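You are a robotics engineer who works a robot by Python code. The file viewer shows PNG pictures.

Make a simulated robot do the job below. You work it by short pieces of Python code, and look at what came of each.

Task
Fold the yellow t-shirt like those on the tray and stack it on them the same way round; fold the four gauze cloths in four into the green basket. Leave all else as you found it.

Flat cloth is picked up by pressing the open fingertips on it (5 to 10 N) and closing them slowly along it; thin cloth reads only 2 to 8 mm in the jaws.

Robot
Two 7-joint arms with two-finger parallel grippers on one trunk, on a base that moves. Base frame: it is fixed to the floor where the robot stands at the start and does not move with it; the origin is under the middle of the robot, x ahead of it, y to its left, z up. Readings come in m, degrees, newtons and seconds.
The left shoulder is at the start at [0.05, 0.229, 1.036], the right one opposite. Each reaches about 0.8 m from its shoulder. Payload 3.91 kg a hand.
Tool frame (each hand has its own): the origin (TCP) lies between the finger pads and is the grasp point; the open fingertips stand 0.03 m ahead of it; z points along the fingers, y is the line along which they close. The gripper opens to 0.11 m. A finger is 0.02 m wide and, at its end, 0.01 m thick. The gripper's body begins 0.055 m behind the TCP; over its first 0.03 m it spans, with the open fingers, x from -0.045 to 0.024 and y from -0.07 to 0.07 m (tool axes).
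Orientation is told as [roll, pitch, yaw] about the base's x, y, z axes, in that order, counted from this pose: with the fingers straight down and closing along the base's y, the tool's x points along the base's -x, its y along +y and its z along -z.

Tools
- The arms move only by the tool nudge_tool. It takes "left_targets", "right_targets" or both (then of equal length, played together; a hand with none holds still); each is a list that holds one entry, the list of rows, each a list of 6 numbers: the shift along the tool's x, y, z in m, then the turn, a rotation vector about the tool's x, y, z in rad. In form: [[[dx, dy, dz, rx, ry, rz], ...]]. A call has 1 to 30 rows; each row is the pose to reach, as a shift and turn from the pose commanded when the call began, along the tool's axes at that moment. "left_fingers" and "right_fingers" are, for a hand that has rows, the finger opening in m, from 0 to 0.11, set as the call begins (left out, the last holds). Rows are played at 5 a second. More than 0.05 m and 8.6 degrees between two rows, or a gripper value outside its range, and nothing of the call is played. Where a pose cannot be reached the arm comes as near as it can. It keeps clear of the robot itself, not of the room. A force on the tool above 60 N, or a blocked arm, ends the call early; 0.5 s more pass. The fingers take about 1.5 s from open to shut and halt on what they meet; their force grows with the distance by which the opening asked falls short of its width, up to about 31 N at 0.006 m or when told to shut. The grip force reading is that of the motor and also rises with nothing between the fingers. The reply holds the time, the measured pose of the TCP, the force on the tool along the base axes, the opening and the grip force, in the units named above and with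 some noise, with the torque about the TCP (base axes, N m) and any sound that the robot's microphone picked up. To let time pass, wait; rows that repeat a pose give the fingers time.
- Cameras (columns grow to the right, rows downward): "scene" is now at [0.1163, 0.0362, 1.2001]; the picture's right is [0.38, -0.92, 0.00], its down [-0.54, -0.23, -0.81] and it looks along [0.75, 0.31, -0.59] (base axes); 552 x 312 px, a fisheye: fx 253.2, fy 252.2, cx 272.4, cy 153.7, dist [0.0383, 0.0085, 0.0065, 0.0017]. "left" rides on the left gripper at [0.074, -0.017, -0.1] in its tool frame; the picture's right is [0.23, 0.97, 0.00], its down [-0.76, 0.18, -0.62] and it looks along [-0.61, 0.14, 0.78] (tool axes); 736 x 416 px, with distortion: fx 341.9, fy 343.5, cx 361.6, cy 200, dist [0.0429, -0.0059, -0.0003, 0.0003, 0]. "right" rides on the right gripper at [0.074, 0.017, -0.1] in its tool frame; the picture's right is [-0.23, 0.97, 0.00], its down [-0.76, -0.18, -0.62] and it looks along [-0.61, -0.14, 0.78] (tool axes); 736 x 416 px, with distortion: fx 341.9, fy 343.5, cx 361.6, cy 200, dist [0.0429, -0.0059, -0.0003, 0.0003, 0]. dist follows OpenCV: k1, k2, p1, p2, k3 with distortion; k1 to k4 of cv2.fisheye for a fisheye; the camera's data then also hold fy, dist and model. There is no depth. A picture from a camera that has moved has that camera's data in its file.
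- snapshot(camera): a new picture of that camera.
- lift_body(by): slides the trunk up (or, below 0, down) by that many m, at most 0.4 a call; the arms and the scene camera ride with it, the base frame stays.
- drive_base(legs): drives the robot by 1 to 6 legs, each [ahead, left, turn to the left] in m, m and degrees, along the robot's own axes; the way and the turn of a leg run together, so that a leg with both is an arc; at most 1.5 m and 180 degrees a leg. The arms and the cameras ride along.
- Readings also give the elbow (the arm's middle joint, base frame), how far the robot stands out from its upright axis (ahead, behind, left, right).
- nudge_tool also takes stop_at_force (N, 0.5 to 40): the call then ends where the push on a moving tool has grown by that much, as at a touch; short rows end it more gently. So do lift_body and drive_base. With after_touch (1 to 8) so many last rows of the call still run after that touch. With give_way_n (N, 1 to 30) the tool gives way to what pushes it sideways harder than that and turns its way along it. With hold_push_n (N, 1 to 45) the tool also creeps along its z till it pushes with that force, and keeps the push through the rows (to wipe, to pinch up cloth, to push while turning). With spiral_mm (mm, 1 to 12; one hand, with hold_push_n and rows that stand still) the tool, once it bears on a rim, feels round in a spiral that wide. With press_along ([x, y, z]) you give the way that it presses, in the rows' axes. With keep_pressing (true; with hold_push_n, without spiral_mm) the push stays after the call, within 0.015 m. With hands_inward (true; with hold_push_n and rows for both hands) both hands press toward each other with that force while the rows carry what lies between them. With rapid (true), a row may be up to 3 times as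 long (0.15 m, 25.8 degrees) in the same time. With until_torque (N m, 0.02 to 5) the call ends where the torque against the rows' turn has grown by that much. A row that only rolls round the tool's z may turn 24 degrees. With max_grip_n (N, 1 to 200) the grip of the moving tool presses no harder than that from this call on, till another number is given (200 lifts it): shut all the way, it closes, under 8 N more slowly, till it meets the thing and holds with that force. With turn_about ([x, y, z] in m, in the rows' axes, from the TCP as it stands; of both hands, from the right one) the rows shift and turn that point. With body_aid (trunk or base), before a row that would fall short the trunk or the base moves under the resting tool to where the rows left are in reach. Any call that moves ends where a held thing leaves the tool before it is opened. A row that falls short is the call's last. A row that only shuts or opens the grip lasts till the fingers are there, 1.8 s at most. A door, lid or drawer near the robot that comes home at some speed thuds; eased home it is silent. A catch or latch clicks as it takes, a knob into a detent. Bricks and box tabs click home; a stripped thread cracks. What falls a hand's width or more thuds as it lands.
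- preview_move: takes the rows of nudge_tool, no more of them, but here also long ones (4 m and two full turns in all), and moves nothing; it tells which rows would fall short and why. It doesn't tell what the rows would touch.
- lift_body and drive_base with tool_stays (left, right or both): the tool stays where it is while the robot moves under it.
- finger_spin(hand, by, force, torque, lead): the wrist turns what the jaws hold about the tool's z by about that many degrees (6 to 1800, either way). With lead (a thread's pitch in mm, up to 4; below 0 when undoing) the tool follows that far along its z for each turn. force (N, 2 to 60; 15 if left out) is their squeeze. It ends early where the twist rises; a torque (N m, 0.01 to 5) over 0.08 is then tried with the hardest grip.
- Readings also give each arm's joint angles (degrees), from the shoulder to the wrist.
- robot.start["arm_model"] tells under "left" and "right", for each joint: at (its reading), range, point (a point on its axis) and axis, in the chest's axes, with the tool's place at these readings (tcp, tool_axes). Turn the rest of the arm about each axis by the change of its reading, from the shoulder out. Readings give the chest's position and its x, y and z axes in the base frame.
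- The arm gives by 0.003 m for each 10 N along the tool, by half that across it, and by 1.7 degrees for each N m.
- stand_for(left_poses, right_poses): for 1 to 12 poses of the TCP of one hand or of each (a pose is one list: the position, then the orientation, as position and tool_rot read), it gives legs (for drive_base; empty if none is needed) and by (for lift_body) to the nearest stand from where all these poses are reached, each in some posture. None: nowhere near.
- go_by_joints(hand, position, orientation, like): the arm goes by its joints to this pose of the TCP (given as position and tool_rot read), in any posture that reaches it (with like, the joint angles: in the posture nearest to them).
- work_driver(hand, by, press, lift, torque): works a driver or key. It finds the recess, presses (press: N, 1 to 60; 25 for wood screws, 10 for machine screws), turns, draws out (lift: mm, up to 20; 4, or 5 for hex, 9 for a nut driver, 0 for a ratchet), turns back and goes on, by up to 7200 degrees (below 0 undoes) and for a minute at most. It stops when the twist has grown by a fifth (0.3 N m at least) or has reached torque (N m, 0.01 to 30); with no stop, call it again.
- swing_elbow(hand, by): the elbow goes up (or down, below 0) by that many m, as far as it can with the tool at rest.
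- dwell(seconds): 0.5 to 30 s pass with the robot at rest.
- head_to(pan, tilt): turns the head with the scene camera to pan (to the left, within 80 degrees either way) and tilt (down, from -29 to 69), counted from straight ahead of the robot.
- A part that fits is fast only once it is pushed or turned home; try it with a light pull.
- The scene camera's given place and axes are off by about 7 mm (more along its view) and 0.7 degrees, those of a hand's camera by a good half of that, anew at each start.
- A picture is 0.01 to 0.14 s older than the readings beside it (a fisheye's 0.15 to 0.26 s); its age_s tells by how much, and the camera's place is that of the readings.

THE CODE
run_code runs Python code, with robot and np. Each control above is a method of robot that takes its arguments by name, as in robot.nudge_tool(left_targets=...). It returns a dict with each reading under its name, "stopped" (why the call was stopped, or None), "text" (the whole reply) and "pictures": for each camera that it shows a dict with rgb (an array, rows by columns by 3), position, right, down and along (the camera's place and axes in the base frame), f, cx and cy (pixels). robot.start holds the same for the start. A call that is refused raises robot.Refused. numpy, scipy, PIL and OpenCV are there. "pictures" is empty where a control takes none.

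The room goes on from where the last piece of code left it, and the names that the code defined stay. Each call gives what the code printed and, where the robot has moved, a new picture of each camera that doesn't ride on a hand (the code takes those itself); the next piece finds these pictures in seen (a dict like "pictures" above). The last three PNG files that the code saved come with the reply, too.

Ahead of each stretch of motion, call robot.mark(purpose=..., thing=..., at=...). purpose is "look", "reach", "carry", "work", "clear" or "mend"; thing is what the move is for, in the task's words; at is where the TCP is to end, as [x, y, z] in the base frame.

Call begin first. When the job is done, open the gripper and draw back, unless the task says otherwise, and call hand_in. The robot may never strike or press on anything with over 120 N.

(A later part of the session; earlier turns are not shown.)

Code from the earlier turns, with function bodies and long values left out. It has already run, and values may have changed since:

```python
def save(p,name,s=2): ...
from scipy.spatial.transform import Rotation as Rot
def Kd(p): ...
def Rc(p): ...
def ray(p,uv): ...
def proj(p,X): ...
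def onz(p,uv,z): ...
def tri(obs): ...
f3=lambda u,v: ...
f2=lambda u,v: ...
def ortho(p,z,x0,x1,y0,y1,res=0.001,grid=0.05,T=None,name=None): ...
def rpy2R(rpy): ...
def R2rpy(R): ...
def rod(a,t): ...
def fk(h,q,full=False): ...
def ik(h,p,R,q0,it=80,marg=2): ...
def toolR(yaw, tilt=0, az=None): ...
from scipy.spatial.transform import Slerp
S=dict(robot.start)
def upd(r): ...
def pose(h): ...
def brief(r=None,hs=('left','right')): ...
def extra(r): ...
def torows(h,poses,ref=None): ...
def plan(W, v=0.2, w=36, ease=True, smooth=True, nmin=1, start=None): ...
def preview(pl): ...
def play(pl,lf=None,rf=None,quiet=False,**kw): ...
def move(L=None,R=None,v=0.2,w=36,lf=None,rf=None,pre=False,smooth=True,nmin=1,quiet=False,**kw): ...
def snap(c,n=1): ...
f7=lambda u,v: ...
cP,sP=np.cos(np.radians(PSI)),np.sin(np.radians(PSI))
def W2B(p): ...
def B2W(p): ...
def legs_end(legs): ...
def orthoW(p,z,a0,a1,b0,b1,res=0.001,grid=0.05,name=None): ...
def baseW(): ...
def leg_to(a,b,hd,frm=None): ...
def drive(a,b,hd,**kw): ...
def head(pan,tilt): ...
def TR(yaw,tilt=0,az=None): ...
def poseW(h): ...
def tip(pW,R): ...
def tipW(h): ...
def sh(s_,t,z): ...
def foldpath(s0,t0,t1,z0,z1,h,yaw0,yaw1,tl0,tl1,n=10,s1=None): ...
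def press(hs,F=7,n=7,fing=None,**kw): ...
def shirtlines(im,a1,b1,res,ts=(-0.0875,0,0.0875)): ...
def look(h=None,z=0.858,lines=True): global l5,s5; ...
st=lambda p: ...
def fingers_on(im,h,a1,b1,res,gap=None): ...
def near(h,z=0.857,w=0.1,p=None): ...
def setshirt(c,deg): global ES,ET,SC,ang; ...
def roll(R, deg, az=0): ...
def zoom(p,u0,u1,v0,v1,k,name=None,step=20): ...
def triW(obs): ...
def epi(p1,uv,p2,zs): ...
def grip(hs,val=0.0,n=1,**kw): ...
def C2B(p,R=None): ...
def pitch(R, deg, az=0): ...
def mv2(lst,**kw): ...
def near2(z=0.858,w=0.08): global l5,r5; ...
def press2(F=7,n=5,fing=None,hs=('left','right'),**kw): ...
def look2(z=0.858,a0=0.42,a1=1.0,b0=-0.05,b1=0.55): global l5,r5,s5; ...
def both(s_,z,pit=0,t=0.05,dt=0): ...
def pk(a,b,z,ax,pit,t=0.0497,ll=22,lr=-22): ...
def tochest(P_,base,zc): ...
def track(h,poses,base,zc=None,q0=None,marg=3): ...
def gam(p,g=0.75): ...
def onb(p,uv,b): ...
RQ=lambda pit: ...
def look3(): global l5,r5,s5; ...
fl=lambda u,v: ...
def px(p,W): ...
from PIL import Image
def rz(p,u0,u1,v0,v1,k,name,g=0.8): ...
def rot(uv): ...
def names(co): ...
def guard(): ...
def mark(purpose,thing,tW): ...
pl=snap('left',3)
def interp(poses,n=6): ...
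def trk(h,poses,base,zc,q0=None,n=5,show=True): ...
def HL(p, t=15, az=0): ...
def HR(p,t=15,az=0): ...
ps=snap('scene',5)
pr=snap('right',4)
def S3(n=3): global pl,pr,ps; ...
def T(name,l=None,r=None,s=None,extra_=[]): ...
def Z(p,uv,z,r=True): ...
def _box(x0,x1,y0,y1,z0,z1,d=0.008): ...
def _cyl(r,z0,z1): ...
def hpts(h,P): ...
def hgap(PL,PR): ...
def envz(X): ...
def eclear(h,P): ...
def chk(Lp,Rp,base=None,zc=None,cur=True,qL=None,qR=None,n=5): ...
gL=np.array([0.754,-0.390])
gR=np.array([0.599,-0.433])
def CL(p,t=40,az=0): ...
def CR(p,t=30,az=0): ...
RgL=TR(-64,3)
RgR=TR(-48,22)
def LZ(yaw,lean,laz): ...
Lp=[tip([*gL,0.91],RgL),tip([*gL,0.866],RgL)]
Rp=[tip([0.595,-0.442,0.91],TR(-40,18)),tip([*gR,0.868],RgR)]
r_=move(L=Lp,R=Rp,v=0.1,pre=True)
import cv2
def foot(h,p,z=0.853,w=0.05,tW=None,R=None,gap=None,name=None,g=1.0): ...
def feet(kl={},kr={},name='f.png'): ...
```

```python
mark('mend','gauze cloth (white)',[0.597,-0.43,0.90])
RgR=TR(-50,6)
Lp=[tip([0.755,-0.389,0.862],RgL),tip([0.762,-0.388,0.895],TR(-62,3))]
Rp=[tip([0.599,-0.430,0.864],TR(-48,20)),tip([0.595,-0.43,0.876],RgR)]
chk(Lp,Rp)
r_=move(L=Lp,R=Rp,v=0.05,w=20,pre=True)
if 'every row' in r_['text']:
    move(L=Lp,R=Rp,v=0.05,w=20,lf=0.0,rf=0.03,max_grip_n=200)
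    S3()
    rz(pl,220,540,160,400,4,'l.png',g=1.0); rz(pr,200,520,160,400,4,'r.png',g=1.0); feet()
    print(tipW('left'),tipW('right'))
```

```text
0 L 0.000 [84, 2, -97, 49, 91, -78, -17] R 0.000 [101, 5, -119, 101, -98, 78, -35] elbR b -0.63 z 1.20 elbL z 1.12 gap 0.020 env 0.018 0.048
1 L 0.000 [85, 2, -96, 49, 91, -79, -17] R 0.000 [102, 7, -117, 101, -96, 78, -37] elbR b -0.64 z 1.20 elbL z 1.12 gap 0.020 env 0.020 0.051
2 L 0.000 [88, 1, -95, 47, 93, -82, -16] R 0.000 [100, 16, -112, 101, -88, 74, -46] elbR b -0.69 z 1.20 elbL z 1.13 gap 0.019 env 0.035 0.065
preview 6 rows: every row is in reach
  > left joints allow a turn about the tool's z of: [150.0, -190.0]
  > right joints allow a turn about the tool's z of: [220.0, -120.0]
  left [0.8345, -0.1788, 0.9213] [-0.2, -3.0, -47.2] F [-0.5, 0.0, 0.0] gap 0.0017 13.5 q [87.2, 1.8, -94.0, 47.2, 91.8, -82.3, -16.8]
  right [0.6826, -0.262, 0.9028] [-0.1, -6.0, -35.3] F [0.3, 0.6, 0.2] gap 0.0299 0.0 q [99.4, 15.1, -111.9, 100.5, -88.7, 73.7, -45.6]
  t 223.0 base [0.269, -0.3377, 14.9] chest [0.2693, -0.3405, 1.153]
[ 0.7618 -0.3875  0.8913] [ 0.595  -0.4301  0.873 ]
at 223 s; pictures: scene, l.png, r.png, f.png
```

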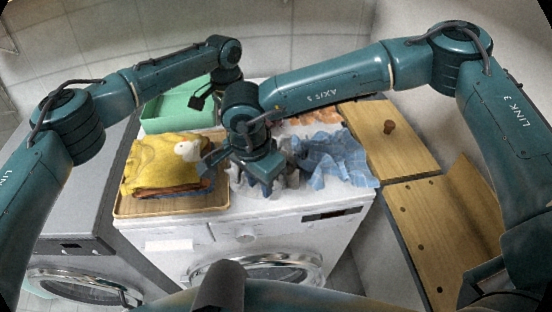

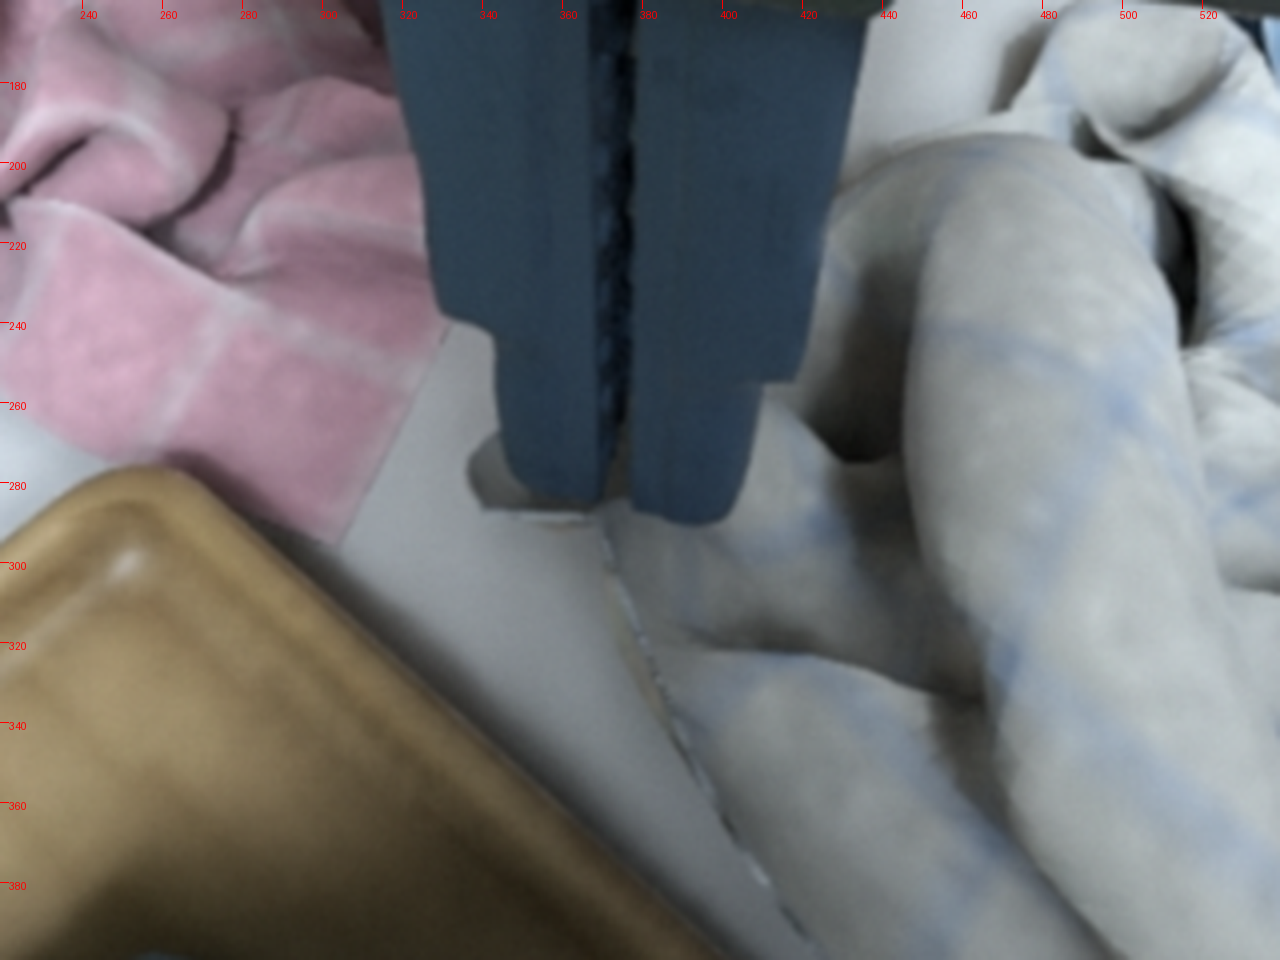

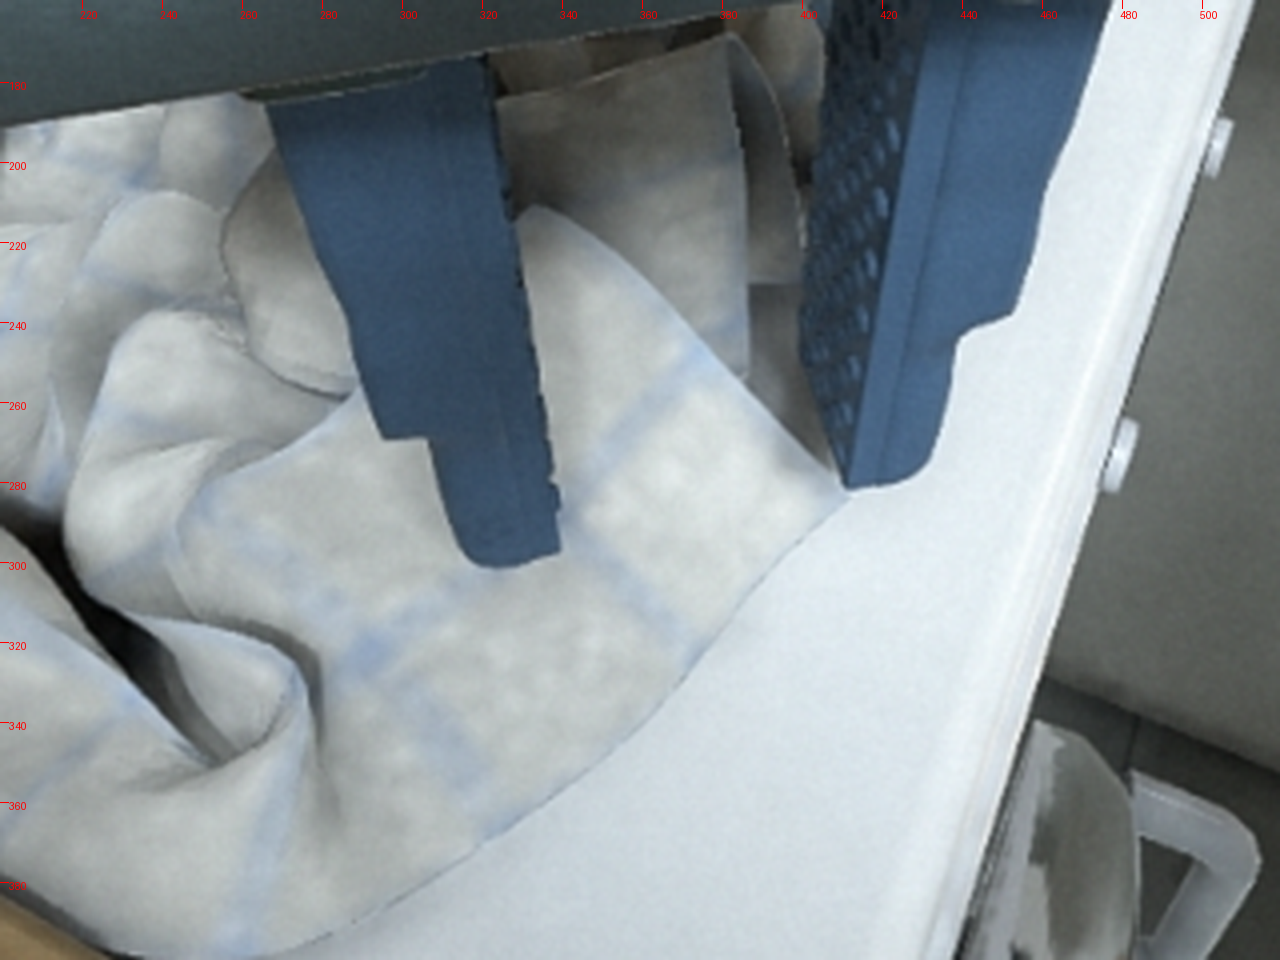

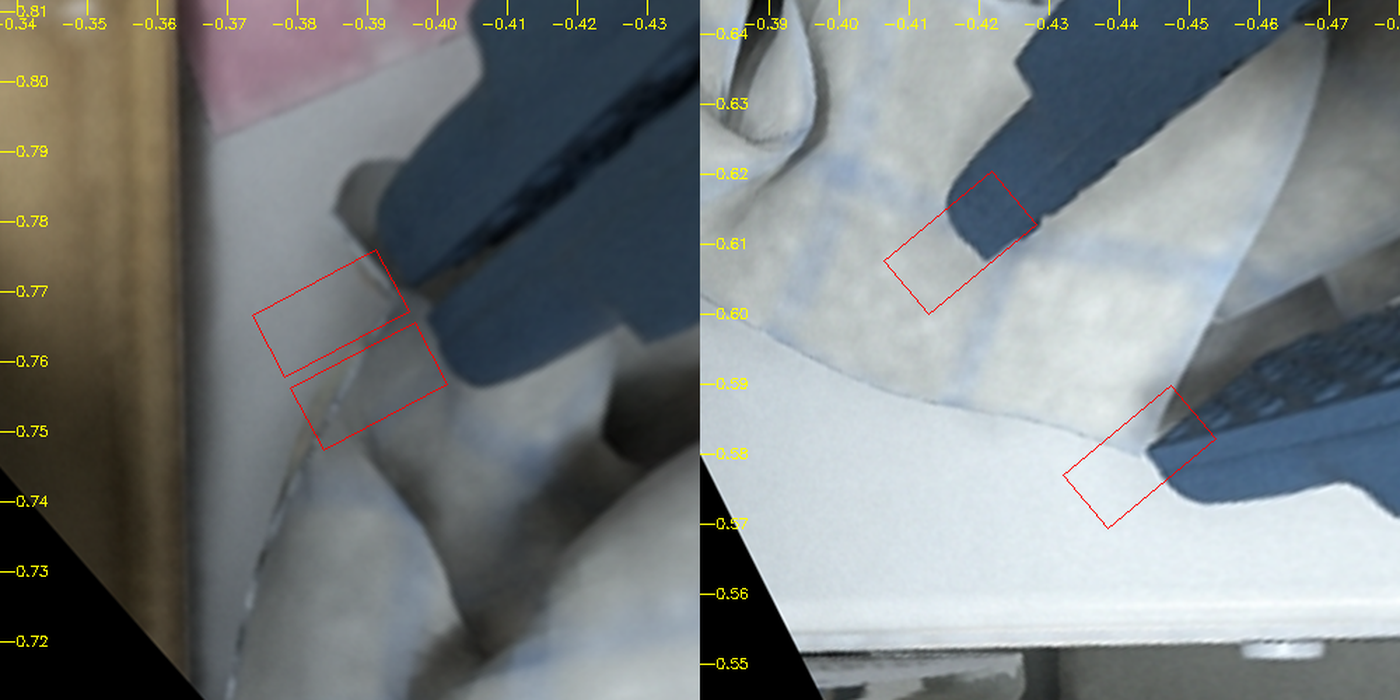

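```python
RgR=TR(-50,1)
Rp=[tip([0.598,-0.430,0.856],RgR)]
print(hgap(pose('left'),Rp[0]))
r_=move(R=Rp,v=0.05,pre=True)
if 'every row' in r_['text']:
    mark('mend','gauze cloth (white)',[0.598,-0.43,0.882])
    move(R=Rp,v=0.05,quiet=True)
    press('right',7,4)
    press('right',7,2,fing=0.0,max_grip_n=7.5)
    pr=snap('right',2)
    rz(pr,200,520,160,400,4,'r.png',g=1.0)
```

```text
0.017716425967225148
preview 3 rows: every row is in reach
  > right joints allow a turn about the tool's z of: [220.0, -120.0]
  > left_mean force: [-0.52, 0.1, -0.03]
  > right_mean force: [0.23, -0.04, 2.07]
  > right joints allow a turn about the tool's z of: [220.0, -120.0]
  right tip [ 0.5984 -0.4301  0.8502] F [-0.4, -1.5, 9.2] gap 0.0299 0.1 t 224.9
  > left_mean force: [-0.43, 0.0, -0.01]
  > right_mean force: [0.16, 0.06, 6.77]
  > right joints allow a turn about the tool's z of: [220.0, -120.0]
  right tip [ 0.5988 -0.4291  0.8501] F [-0.8, -0.1, 9.0] gap 0.0023 13.6 t 227.3
at 227 s; pictures: scene, r.png
```

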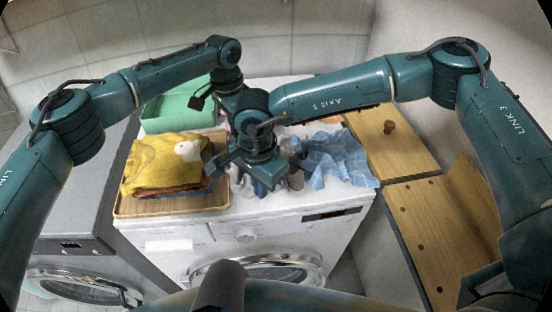

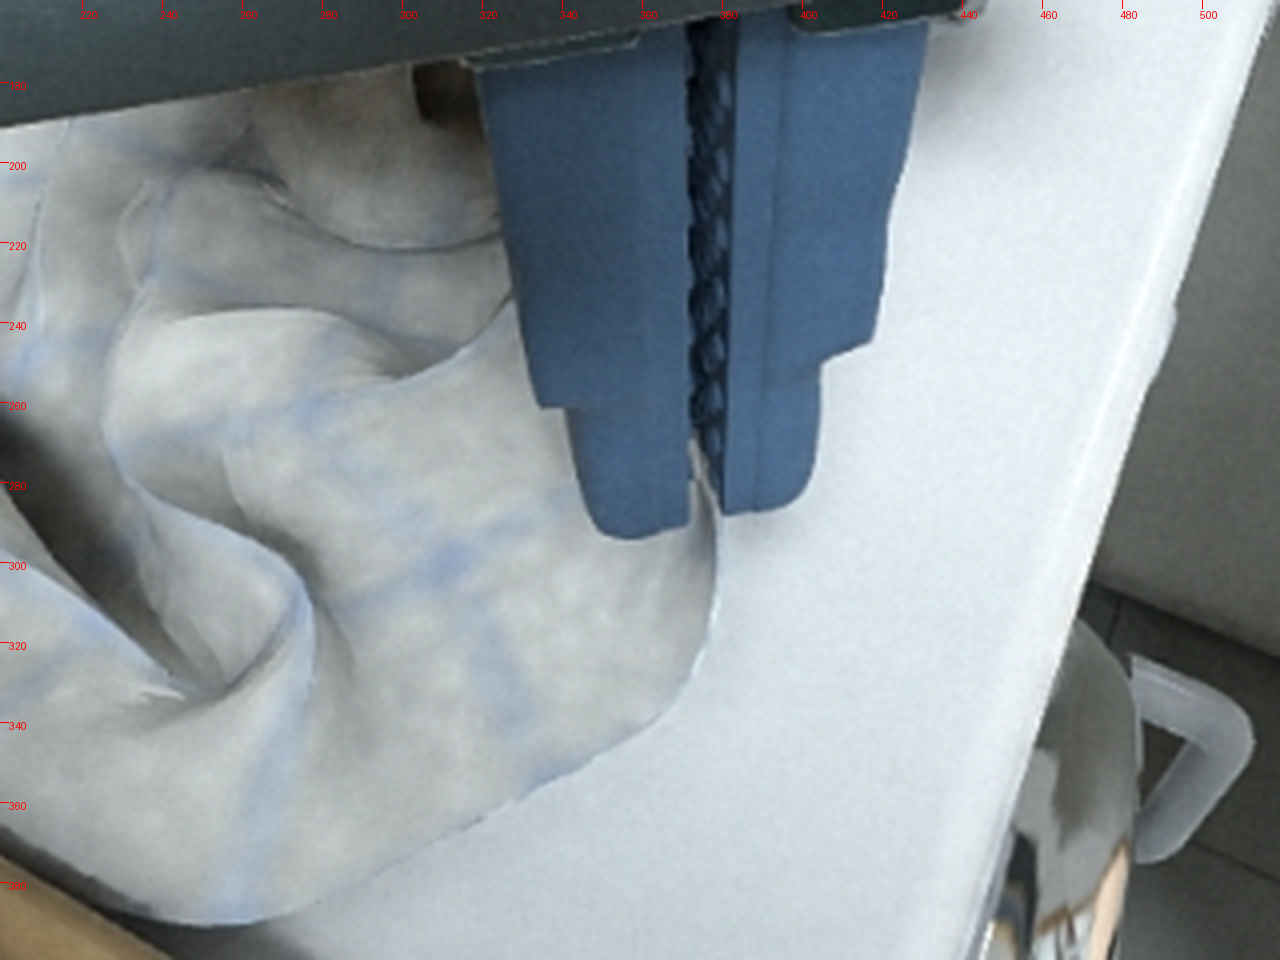

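```python
Lp=[tip([0.758,-0.385,0.94],LZ(-52,9,-55)),tip([0.755,-0.35,1.03],LZ(-10,21,-55))]
Rp=[tip([0.597,-0.445,0.92],TR(-54,9)),tip([0.63,-0.485,1.03],pitch(TR(-70,0),17,-20))]
chk(Lp,Rp)
r_=move(L=Lp,R=Rp,v=0.12,pre=True)
if 'every row' in r_['text']:
    mark('carry','gauze cloth (white)',[0.745,-0.34,1.06])
    move(L=Lp,R=Rp,v=0.12,lf=0.0,rf=0.0,max_grip_n=200)
    S3()
    rz(pl,0,736,100,416,2,'l.png',g=1.0); rz(pr,0,736,100,416,2,'r.png',g=1.0); zoom(ps,180,400,60,220,5,'s.png')
```

```text
0 L 0.000 [87, 2, -94, 47, 92, -82, -16] R 0.000 [95, 18, -112, 99, -89, 70, -50] elbR b -0.70 z 1.17 elbL z 1.14 gap 0.017 env 0.058 0.083
1 L 0.000 [91, 9, -91, 60, 92, -81, -1] R 0.000 [105, 17, -110, 104, -85, 79, -42] elbR b -0.70 z 1.18 elbL z 1.14 gap 0.019 env 0.065 0.097
2 L 0.000 [97, 23, -85, 75, 95, -78, 43] R 0.000 [117, 27, -105, 108, -84, 83, -32] elbR b -0.75 z 1.24 elbL z 1.17 gap 0.031 env 0.089 0.167
preview 11 rows: every row is in reach
  > left joints allow a turn about the tool's z of: [210.0, -130.0]
  > right joints allow a turn about the tool's z of: [200.0, -140.0]
  left [0.8118, -0.1395, 1.0583] [-15.2, -14.7, 6.6] F [-0.3, -0.1, -0.1] gap 0.0017 13.9 q [96.6, 23.3, -85.3, 75.2, 95.1, -77.5, 42.1]
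  right [0.725, -0.3079, 1.0552] [12.7, -10.9, -56.4] F [0.5, 0.8, 0.4] gap 0.002 13.5 q [116.4, 26.5, -105.0, 107.5, -84.8, 83.5, -31.4]
  t 229.9 base [0.269, -0.3377, 14.9] chest [0.2694, -0.3409, 1.1547]
at 230 s; pictures: scene, l.png, r.png, s.png
```

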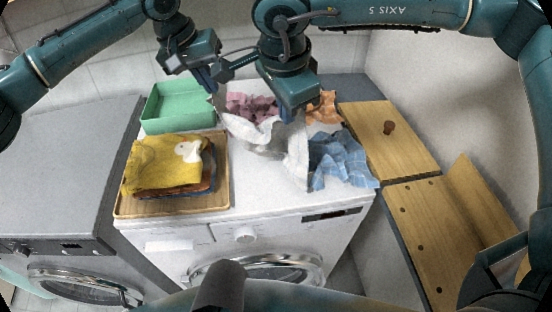

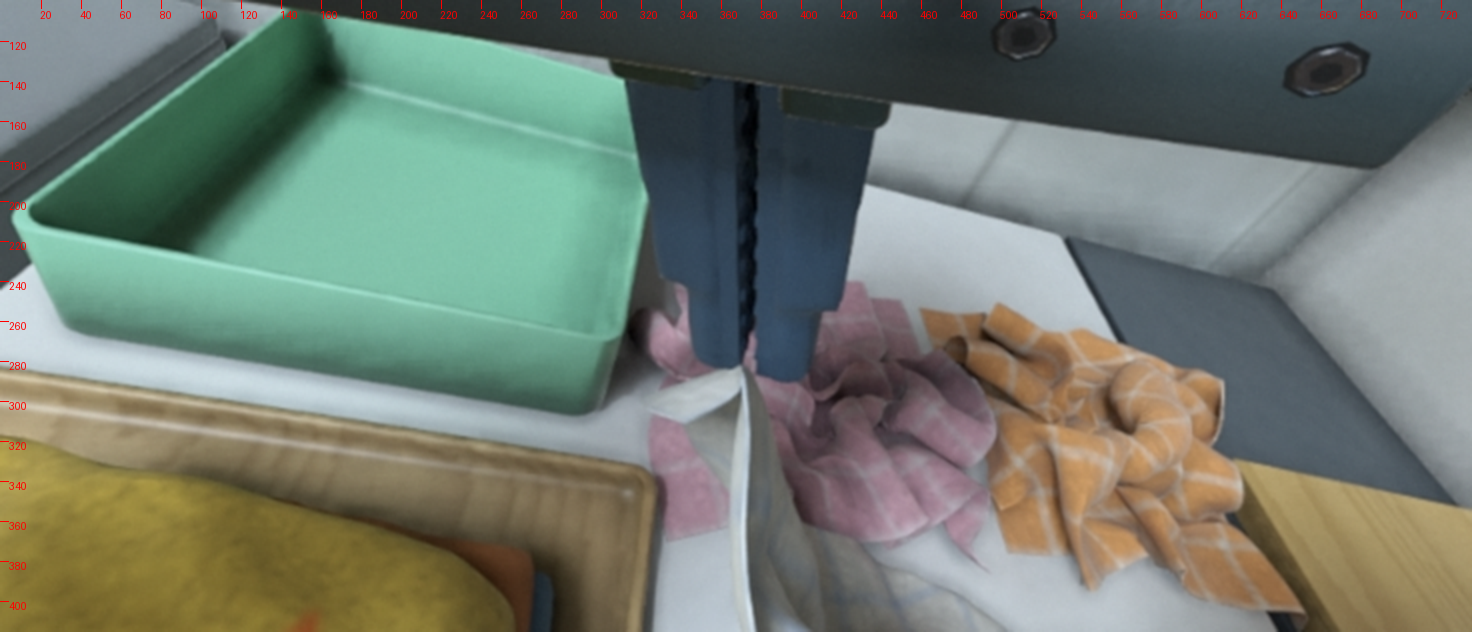

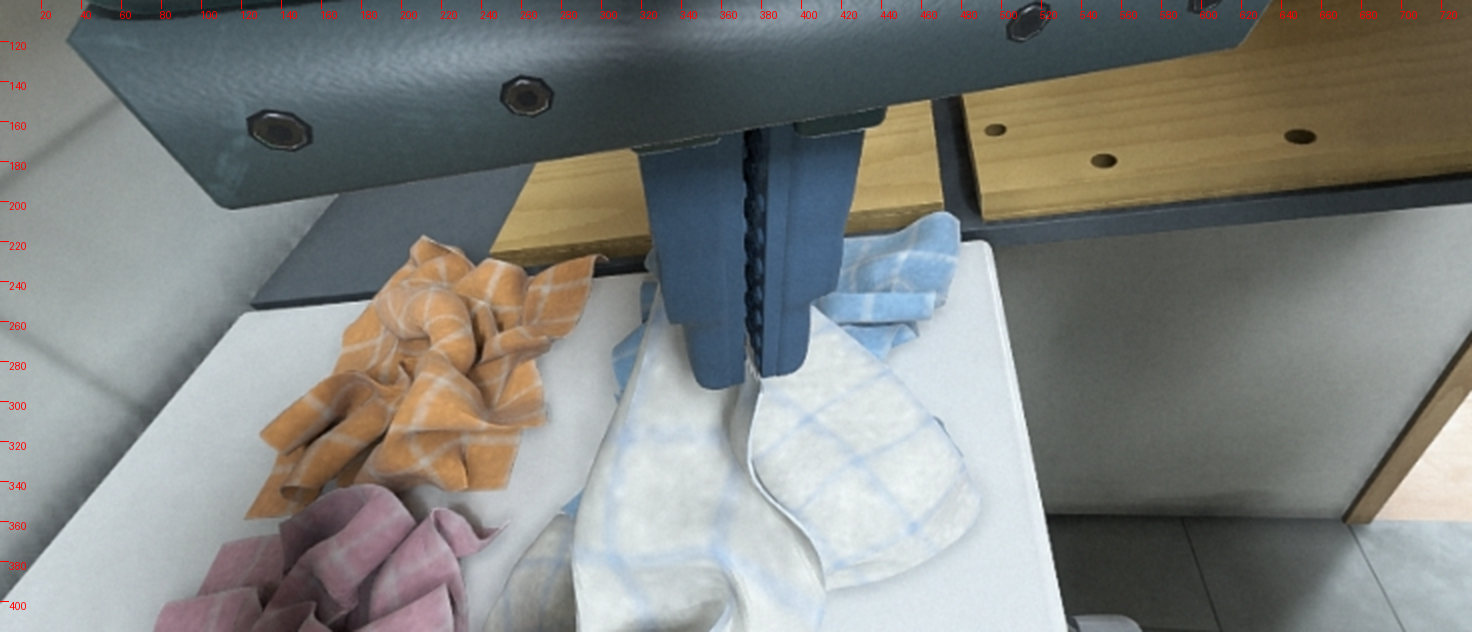

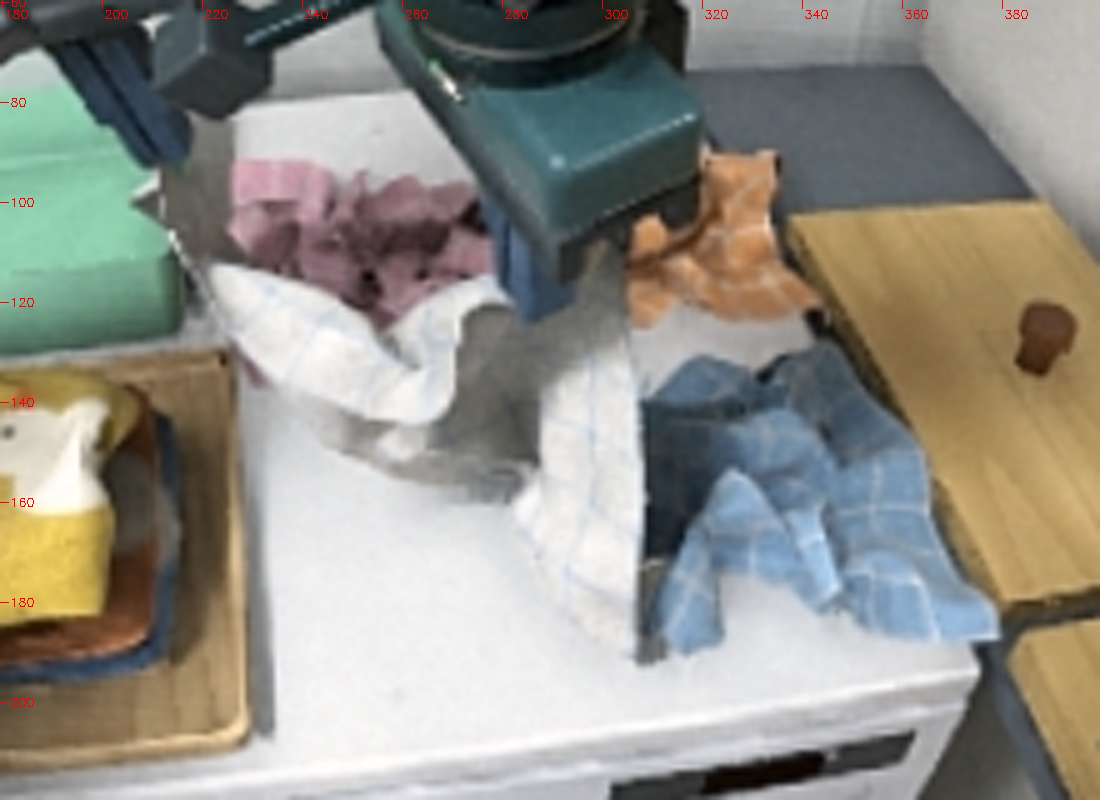

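```python
Lp=[tip([0.76,-0.315,1.14],LZ(42,37,-55)),tip([0.78,-0.26,1.24],CL(45,38,0))]
Rp=[tip([0.70,-0.50,1.14],CR(32,18,-10)),tip([0.78,-0.485,1.24],CR(45,35,0))]
chk(Lp,Rp)
r_=move(L=Lp,R=Rp,v=0.14,pre=True)
if 'every row' in r_['text']:
    mark('carry','gauze cloth (white)',[0.76,-0.245,1.255])
    move(L=Lp,R=Rp,v=0.14)
    head(0,35)
    S3()
    rz(pl,0,736,100,416,2,'l.png',g=1.0); rz(pr,0,736,100,416,2,'r.png',g=1.0); zoom(ps,160,380,10,220,5,'s.png')
    print(B2W(np.array(S['right_elbow'])))
```

```text
0 L 0.000 [97, 23, -85, 75, 95, -77, 42] R 0.000 [116, 27, -105, 108, -85, 83, -32] elbR b -0.75 z 1.28 elbL z 1.19 gap 0.036 env 0.141 0.237
1 L 0.000 [102, 34, -78, 81, 101, -73, 91] R 0.000 [121, 41, -97, 106, -90, 70, -16] elbR b -0.81 z 1.28 elbL z 1.19 gap 0.037 env 0.155 0.255
2 L 0.000 [104, 44, -72, 83, 103, -62, 116] R 0.000 [113, 40, -86, 85, -77, 56, -56] elbR b -0.82 z 1.26 elbL z 1.21 gap 0.108 env 0.228 0.321
preview 14 rows: every row is in reach
  > left joints allow a turn about the tool's z of: [280.0, -60.0]
  > right joints allow a turn about the tool's z of: [260.0, -110.0]
  left [0.7992, -0.0388, 1.2572] [-51.8, 25.9, 75.7] F [-0.4, 0.0, -0.2] gap 0.0017 13.5 q [104.2, 44.7, -72.7, 83.0, 103.7, -62.2, 115.3]
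  right [0.8652, -0.2899, 1.2582] [50.8, 23.7, -48.9] F [0.3, 0.3, -0.5] gap 0.002 14.0 q [113.5, 39.6, -85.7, 84.7, -77.4, 56.0, -55.2]
  t 233.5 base [0.269, -0.3377, 14.9] chest [0.2693, -0.3407, 1.1561]
[ 0.4545 -0.8087  1.258 ]
at 235 s; pictures: scene, l.png, r.png, s.png
```

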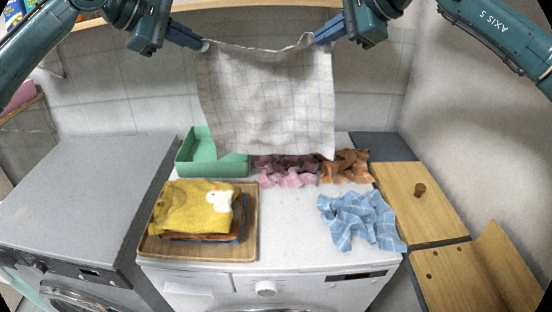

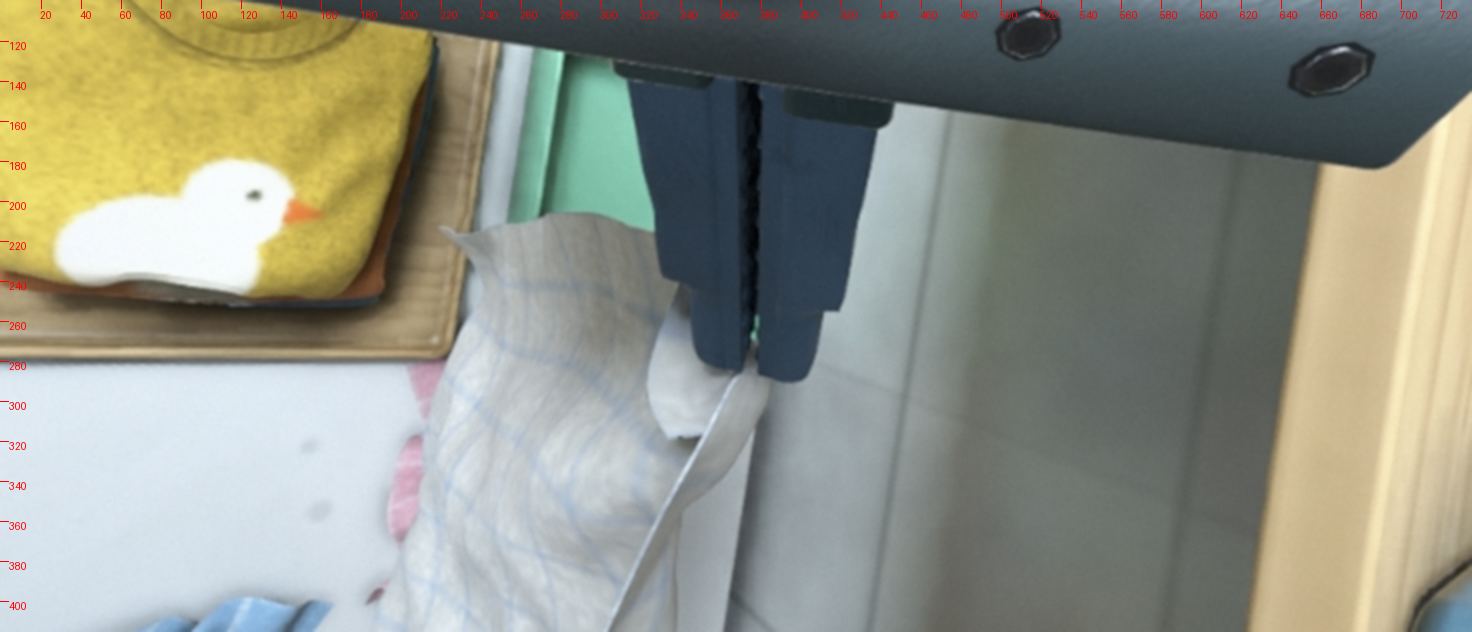

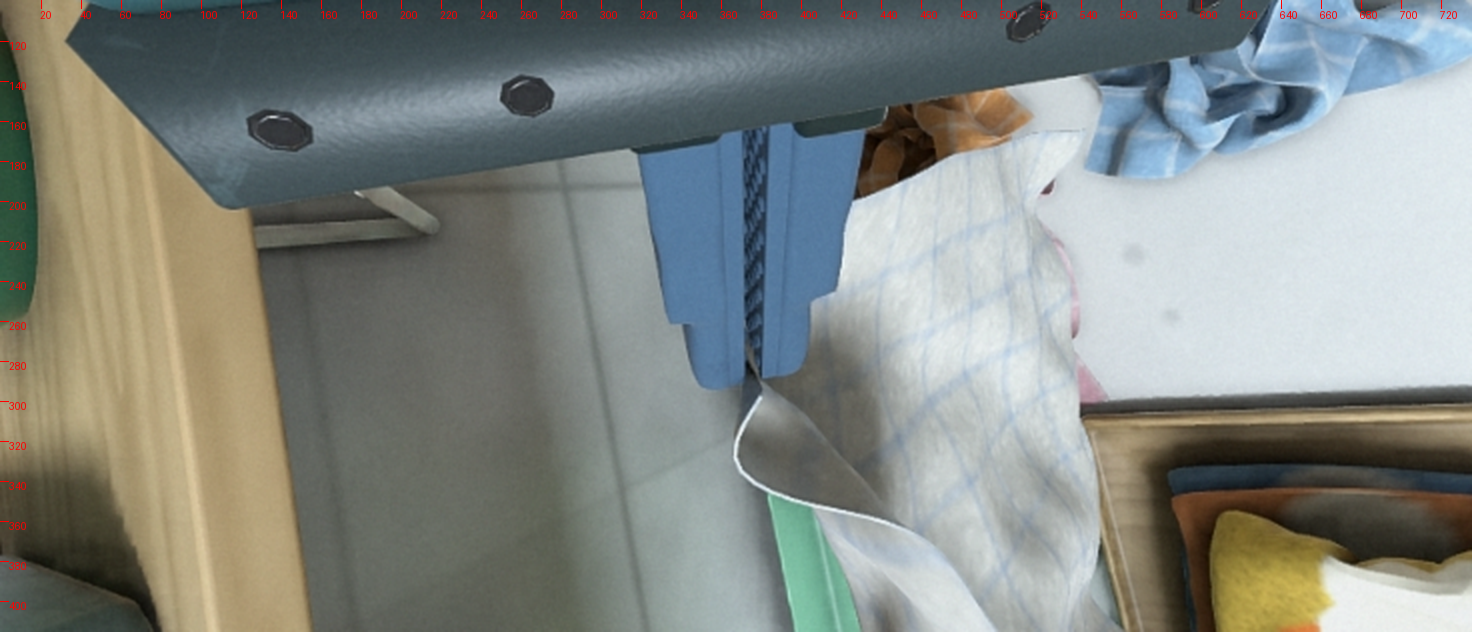

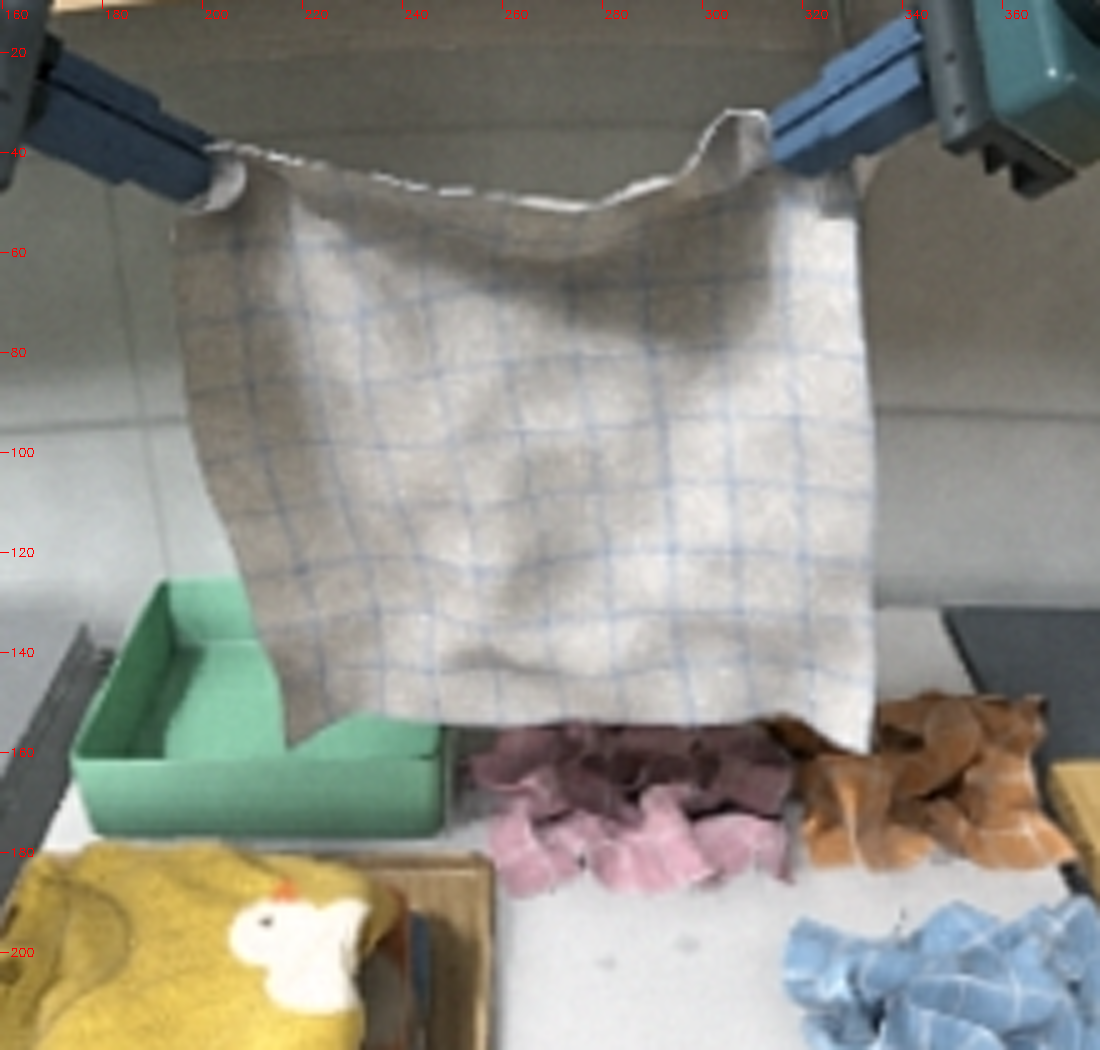

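```python
def ona(p,uv,a0,az=0,b0=0):
    d=B2W(np.ravel(ray(p,uv))); o=B2W(p['position']); n=np.array([np.cos(np.radians(az)),np.sin(np.radians(az)),0])
    return o+d*((np.array([a0,b0,0])-o)@n)/(d@n)
T('bl corner',l=(220,213),s=(217.5,158.5))
T('br corner',r=(540,164),s=(332.5,160))
for uv in [(217.5,158.5),(332.5,160),(275,154),(194,56),(331,53),(207,73),(317,64),(290,80),(291,93),(292,106),(293,120),(294,132),(295,143),(296,154)]:
    print(uv,ona(ps,uv,0.795))
print(tipW('left'),tipW('right'))
```

```text
bl corner [ 0.7773 -0.2661  0.97  ] [0.0004, 0.0004]
br corner [ 0.7537 -0.5346  0.9834] [0.0004, 0.0004]
(217.5, 158.5) [ 0.795  -0.2616  0.9573]
(332.5, 160) [ 0.795  -0.5466  0.9529]
(275, 154) [ 0.795  -0.4035  0.9711]
(194, 56) [ 0.795  -0.2402  1.2118]
(331, 53) [ 0.795  -0.5128  1.2156]
(207, 73) [ 0.795  -0.2635  1.1742]
(317, 64) [ 0.795  -0.4862  1.1916]
(290, 80) [ 0.795  -0.4331  1.1561]
(291, 93) [ 0.795  -0.436   1.1274]
(292, 106) [ 0.795  -0.4392  1.0974]
(293, 120) [ 0.795  -0.4427  1.0633]
(294, 132) [ 0.795  -0.4463  1.0325]
(295, 143) [ 0.795  -0.45    1.0027]
(296, 154) [ 0.795  -0.4541  0.9711]
[ 0.7798 -0.2601  1.2401] [ 0.7799 -0.4844  1.2406]
at 235 s; pictures: none, as the robot has not moved
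```

```python
ZT=0.8505
def FL(p2,az): return pitch(TR(az+45,0),p2,az-45)
def FR(p2,az): return pitch(TR(az-45,0),p2,az+45)
def blend(A,B,s_): return Slerp([0,1],Rot.from_matrix([A,B]))(s_).as_matrix()
def FP(C,az,x,y,h):
    c,s_=np.cos(np.radians(az)),np.sin(np.radians(az))
    return np.array([C[0]+x*c-y*s_,C[1]+x*s_+y*c,ZT+h])
def fpair(C,az,x,h,w,p,t=35,fin=0,p2=30):
    RL_=blend(CL(p,t,az),FL(p2,az),fin); RR_=blend(CR(p,t,az),FR(p2,az),fin)
    return tip(FP(C,az,x,w,h),RL_),tip(FP(C,az,x,-w,h),RR_)
def unz(lst): return [p[0] for p in lst],[p[1] for p in lst]
def rebase(P,b0,b1):
    # pose carried along when the base goes from b0 to b1 (W frame)
    d=np.radians(b1[2]-b0[2]); Rz=np.array([[np.cos(d),-np.sin(d),0],[np.sin(d),np.cos(d),0],[0,0,1]])
    return (W2B(Rz@(B2W(P[0])-np.array([b0[0],b0[1],0]))+np.array([b1[0],b1[1],0])),Rz@P[1])
BG=(0.135,0.22,12); AZ=-15; CC=(0.60,0.23)
st0=(rebase(pose('left'),baseW(),BG),rebase(pose('right'),baseW(),BG))
pth=[st0,fpair(CC,AZ,-0.03,0.30,0.126,35),fpair(CC,AZ,-0.01,0.255,0.127,30),fpair(CC,AZ,0.06,0.205,0.127,32),fpair(CC,AZ,0.138,0.128,0.127,45),
     fpair(CC,AZ,0.10,0.112,0.127,45,fin=0.2),fpair(CC,AZ,0.055,0.073,0.128,45,fin=0.6),fpair(CC,AZ,0.02,0.012,0.129,45,fin=1)]
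def mpair(M,az,w,z,p=0,t=10):
    c,s_=np.cos(np.radians(az)),np.sin(np.radians(az)); l=np.array([-s_,c])
    return tip([*(np.array(M)+w*l),z],pitch(TR(az-90,t),p,az)),tip([*(np.array(M)-w*l),z],pitch(TR(az-90,-t),p,az))
M_=FP(CC,AZ,0.073,0,0)[:2]
pth+=[fpair(CC,AZ,0.0,0.06,0.14,45,fin=1),mpair(M_,AZ+90,0.058,0.92,0,12),mpair(M_,AZ+90,0.058,0.853,0,12),mpair(M_,AZ+70,0.058,0.95,15,14),mpair(M_+np.array([0.1,0]),BG[2],0.058,1.12,45,14)]
chk(*unz(pth),base=BG,cur=False)
```

```text
0 L 0.000 [104, 44, -73, 83, 103, -62, 116] R 0.000 [113, 40, -86, 85, -77, 56, -55] elbR b -0.13 z 1.26 elbL z 1.22 gap 0.202 env 0.368 0.371
1 L 0.000 [96, 43, -73, 99, 114, -65, 109] R 0.014 [131, 74, -92, 141, -87, 72, -2] elbR b -0.26 z 1.22 elbL z 1.19 gap 0.201 env 0.295 0.325
2 L 0.000 [93, 39, -76, 93, 114, -66, 107] R 0.013 [132, 77, -105, 141, -92, 64, -4] elbR b -0.27 z 1.21 elbL z 1.18 gap 0.223 env 0.257 0.299
3 L 0.000 [88, 29, -77, 78, 111, -62, 97] R 0.003 [123, 79, -113, 134, -105, 53, -10] elbR b -0.27 z 1.19 elbL z 1.15 gap 0.224 env 0.205 0.205
4 L 0.000 [77, 20, -75, 63, 109, -48, 77] R 0.000 [107, 75, -120, 125, -140, 36, -1] elbR b -0.27 z 1.18 elbL z 1.09 gap 0.224 env 0.109 0.109
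5 L 0.000 [77, 25, -79, 73, 105, -49, 78] R 0.000 [109, 75, -122, 130, -138, 41, -6] elbR b -0.26 z 1.18 elbL z 1.09 gap 0.207 env 0.104 0.104
6 L 0.000 [79, 29, -84, 81, 98, -52, 75] R 0.000 [109, 71, -126, 134, -134, 47, -16] elbR b -0.26 z 1.18 elbL z 1.10 gap 0.177 env 0.087 0.087
7 L 0.000 [78, 29, -91, 86, 89, -53, 72] R 0.000 [104, 62, -130, 133, -136, 51, -20] elbR b -0.25 z 1.18 elbL z 1.10 gap 0.150 env 0.050 0.054
8 L 0.000 [82, 35, -89, 93, 91, -57, 74] R 0.000 [113, 67, -129, 140, -127, 57, -24] elbR b -0.24 z 1.19 elbL z 1.10 gap 0.155 env 0.060 0.064
9 L 0.000 [93, 2, -98, 82, 84, -76, 55] R 0.000 [99, 16, -116, 51, -58, 84, -124] elbR b -0.21 z 1.19 elbL z 1.13 gap 0.001 env 0.107 0.110
10 L 0.000 [87, 0, -103, 80, 79, -70, 56] R 0.000 [92, 15, -117, 48, -60, 79, -126] elbR b 0.00 z 1.16 elbL z 1.14 gap 0.025 env 0.080 0.076
11 L 0.000 [100, 1, -101, 87, 80, -78, 39] R 0.000 [104, 36, -114, 75, -57, 66, -105] elbR b -0.10 z 1.17 elbL z 1.15 gap 0.025 env 0.095 0.091
12 L 0.000 [111, 6, -98, 76, 73, -61, -17] R 0.000 [130, 45, -124, 97, -88, 42, -42] elbR b -0.16 z 1.23 elbL z 1.22 gap 0.025 env 0.178 0.176
at 235 s; pictures: none, as the robot has not moved
```

```python
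def foldpth(CC,AZ,w=0.127):
    return [fpair(CC,AZ,-0.03,0.295,w,22),fpair(CC,AZ,-0.01,0.255,w,22),fpair(CC,AZ,0.06,0.205,w,28),fpair(CC,AZ,0.138,0.128,w,42),
     fpair(CC,AZ,0.10,0.112,w,42,fin=0.2),fpair(CC,AZ,0.055,0.073,w+.001,42,fin=0.6),fpair(CC,AZ,0.02,0.012,w+.002,42,fin=1)]
for BG,AZ,CC in [((0.14,0.22,0),-25,(0.62,0.20)),((0.14,0.22,3),-28,(0.625,0.21))]:
    st0=(rebase(pose('left'),baseW(),BG),rebase(pose('right'),baseW(),BG))
    M_=FP(CC,AZ,0.073,0,0)[:2]
    pth=[st0]+foldpth(CC,AZ)+[fpair(CC,AZ,0.0,0.06,0.14,45,fin=1),mpair(M_,AZ+60,0.09,0.93,5,15),mpair(M_,AZ+90,0.06,0.90,0,10),mpair(M_,AZ+90,0.06,0.853,0,10),mpair(M_,AZ+70,0.06,0.95,15,14),mpair(M_+np.array([0.1,0]),BG[2],0.06,1.12,45,14)]
    chk(*unz(pth),base=BG,cur=False); print()
```

```text
0 L 0.000 [104, 44, -73, 83, 103, -62, 116] R 0.000 [113, 40, -86, 85, -77, 56, -55] elbR b -0.19 z 1.26 elbL z 1.22 gap 0.202 env 0.368 0.371
1 L 0.000 [98, 43, -73, 85, 121, -82, 105] R 0.000 [125, 60, -91, 132, -83, 67, 6] elbR b -0.27 z 1.25 elbL z 1.20 gap 0.202 env 0.309 0.332
2 L 0.000 [94, 42, -75, 84, 119, -78, 102] R 0.000 [120, 62, -96, 133, -90, 63, 5] elbR b -0.27 z 1.24 elbL z 1.18 gap 0.224 env 0.269 0.303
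3 L 0.000 [89, 33, -76, 72, 115, -70, 91] R 0.000 [112, 63, -102, 127, -105, 54, -2] elbR b -0.28 z 1.21 elbL z 1.15 gap 0.224 env 0.210 0.218
4 L 0.000 [78, 24, -73, 57, 113, -56, 71] R 0.000 [98, 62, -108, 119, -137, 41, 3] elbR b -0.28 z 1.17 elbL z 1.10 gap 0.224 env 0.113 0.113
5 L 0.000 [77, 31, -76, 68, 109, -56, 71] R 0.000 [99, 61, -110, 125, -136, 46, -1] elbR b -0.27 z 1.17 elbL z 1.10 gap 0.206 env 0.107 0.107
6 L 0.000 [77, 35, -81, 78, 102, -57, 67] R 0.000 [100, 57, -115, 128, -132, 51, -10] elbR b -0.27 z 1.18 elbL z 1.10 gap 0.175 env 0.089 0.092
7 L 0.000 [76, 37, -87, 85, 92, -56, 63] R 0.000 [97, 48, -120, 126, -133, 55, -16] elbR b -0.25 z 1.17 elbL z 1.09 gap 0.150 env 0.050 0.062
8 L 0.000 [80, 42, -86, 91, 95, -60, 65] R 0.000 [104, 52, -118, 134, -126, 60, -17] elbR b -0.24 z 1.18 elbL z 1.10 gap 0.155 env 0.060 0.076
9 L 0.000 [91, 25, -94, 98, 81, -74, 19] R 0.000 [96, 19, -107, 51, -60, 78, -98] elbR b -0.23 z 1.18 elbL z 1.12 gap 0.067 env 0.107 0.109
10 L 0.000 [88, 12, -95, 86, 81, -78, 50] R 0.000 [91, 0, -109, 27, -65, 88, -129] elbR b -0.08 z 1.15 elbL z 1.14 gap 0.019 env 0.129 0.125
11 L 0.000 [84, 11, -98, 84, 77, -74, 51] R 0.000 [85, -3, -110, 21, -66, 85, -132] elbR b 0.01 z 1.12 elbL z 1.12 gap 0.019 env 0.082 0.078
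12 L 0.000 [96, 13, -98, 94, 75, -81, 36] R 0.000 [98, 24, -105, 63, -62, 71, -103] elbR b -0.12 z 1.14 elbL z 1.13 gap 0.021 env 0.096 0.093
13 L 0.000 [107, 20, -94, 81, 72, -61, -27] R 0.000 [122, 32, -116, 89, -93, 46, -33] elbR b -0.16 z 1.21 elbL z 1.20 gap 0.027 env 0.178 0.176

0 L 0.000 [104, 44, -73, 83, 103, -62, 116] R 0.000 [113, 40, -86, 85, -77, 56, -55] elbR b -0.18 z 1.26 elbL z 1.22 gap 0.202 env 0.368 0.371
1 L 0.000 [98, 36, -73, 76, 122, -85, 98] R 0.000 [127, 60, -92, 135, -85, 70, 15] elbR b -0.26 z 1.26 elbL z 1.20 gap 0.200 env 0.309 0.332
2 L 0.000 [94, 35, -75, 74, 120, -82, 95] R 0.000 [122, 62, -96, 136, -93, 66, 13] elbR b -0.26 z 1.24 elbL z 1.18 gap 0.224 env 0.269 0.306
3 L 0.000 [89, 25, -76, 60, 117, -75, 83] R 0.000 [114, 65, -103, 131, -109, 58, 6] elbR b -0.27 z 1.21 elbL z 1.16 gap 0.224 env 0.210 0.222
4 L 0.000 [79, 14, -72, 42, 116, -62, 60] R 0.000 [100, 65, -110, 124, -142, 46, 11] elbR b -0.27 z 1.17 elbL z 1.11 gap 0.224 env 0.113 0.113
5 L 0.000 [78, 22, -75, 56, 113, -61, 62] R 0.000 [101, 63, -112, 129, -140, 51, 7] elbR b -0.27 z 1.18 elbL z 1.10 gap 0.206 env 0.107 0.107
6 L 0.000 [78, 28, -80, 69, 106, -61, 58] R 0.000 [101, 58, -117, 131, -135, 56, -2] elbR b -0.26 z 1.18 elbL z 1.10 gap 0.175 env 0.089 0.094
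7 L 0.000 [76, 31, -86, 76, 96, -58, 54] R 0.000 [98, 49, -121, 129, -135, 59, -8] elbR b -0.24 z 1.17 elbL z 1.09 gap 0.150 env 0.050 0.067
8 L 0.000 [80, 36, -85, 83, 98, -63, 56] R 0.000 [105, 52, -119, 136, -128, 64, -8] elbR b -0.23 z 1.18 elbL z 1.09 gap 0.155 env 0.060 0.080
9 L 0.000 [90, 22, -93, 93, 82, -73, 11] R 0.000 [97, 26, -109, 58, -61, 76, -92] elbR b -0.22 z 1.19 elbL z 1.12 gap 0.067 env 0.107 0.112
10 L 0.000 [88, 9, -94, 83, 82, -78, 44] R 0.000 [92, 7, -109, 37, -65, 86, -122] elbR b -0.09 z 1.16 elbL z 1.14 gap 0.019 env 0.129 0.125
11 L 0.000 [84, 8, -97, 81, 78, -74, 44] R 0.000 [87, 5, -110, 33, -66, 82, -124] elbR b -0.01 z 1.13 elbL z 1.12 gap 0.019 env 0.082 0.078
12 L 0.000 [96, 11, -97, 91, 76, -79, 29] R 0.000 [99, 29, -106, 69, -63, 68, -97] elbR b -0.13 z 1.15 elbL z 1.13 gap 0.021 env 0.096 0.093
13 L 0.000 [107, 15, -93, 78, 71, -62, -25] R 0.000 [121, 36, -115, 89, -93, 46, -37] elbR b -0.17 z 1.21 elbL z 1.20 gap 0.030 env 0.178 0.176
at 235 s; pictures: none, as the robot has not moved
```

```python
BG,AZ,CC=(0.136,0.22,4),-27,(0.625,0.21)
mark('carry','gauze cloth (white)',[0.72,0.40,1.255])
drive(*BG)
print(baseW())
S3()
Image.fromarray(ps['rgb']).resize((1104,624),Image.LANCZOS).save('s.png')
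```

```text
left [0.5726, 0.5932, 1.2568] [-51.7, 25.7, 80.6] F [-0.4, 0.1, -0.1] gap 0.0017 13.1 q [104.3, 44.6, -72.8, 82.9, 103.5, -62.3, 115.4]
  right [0.6577, 0.3483, 1.2578] [50.8, 23.8, -44.3] F [0.2, 0.0, -0.2] gap 0.002 13.7 q [113.6, 39.7, -85.8, 85.1, -77.5, 55.8, -54.8]
  t 241.1 base [0.0668, 0.2486, 19.7] chest [0.0689, 0.2488, 1.1561]
  leg [-0.016  0.616  3.9  ] took 6.5 baseW [0.128 0.223 4.9  ] [0.62, 0.3, 0.5, 0.48]
(np.float64(0.12808761778161543), np.float64(0.2232885177769578), 4.899999999999999)
at 242 s; pictures: scene, s.png
```

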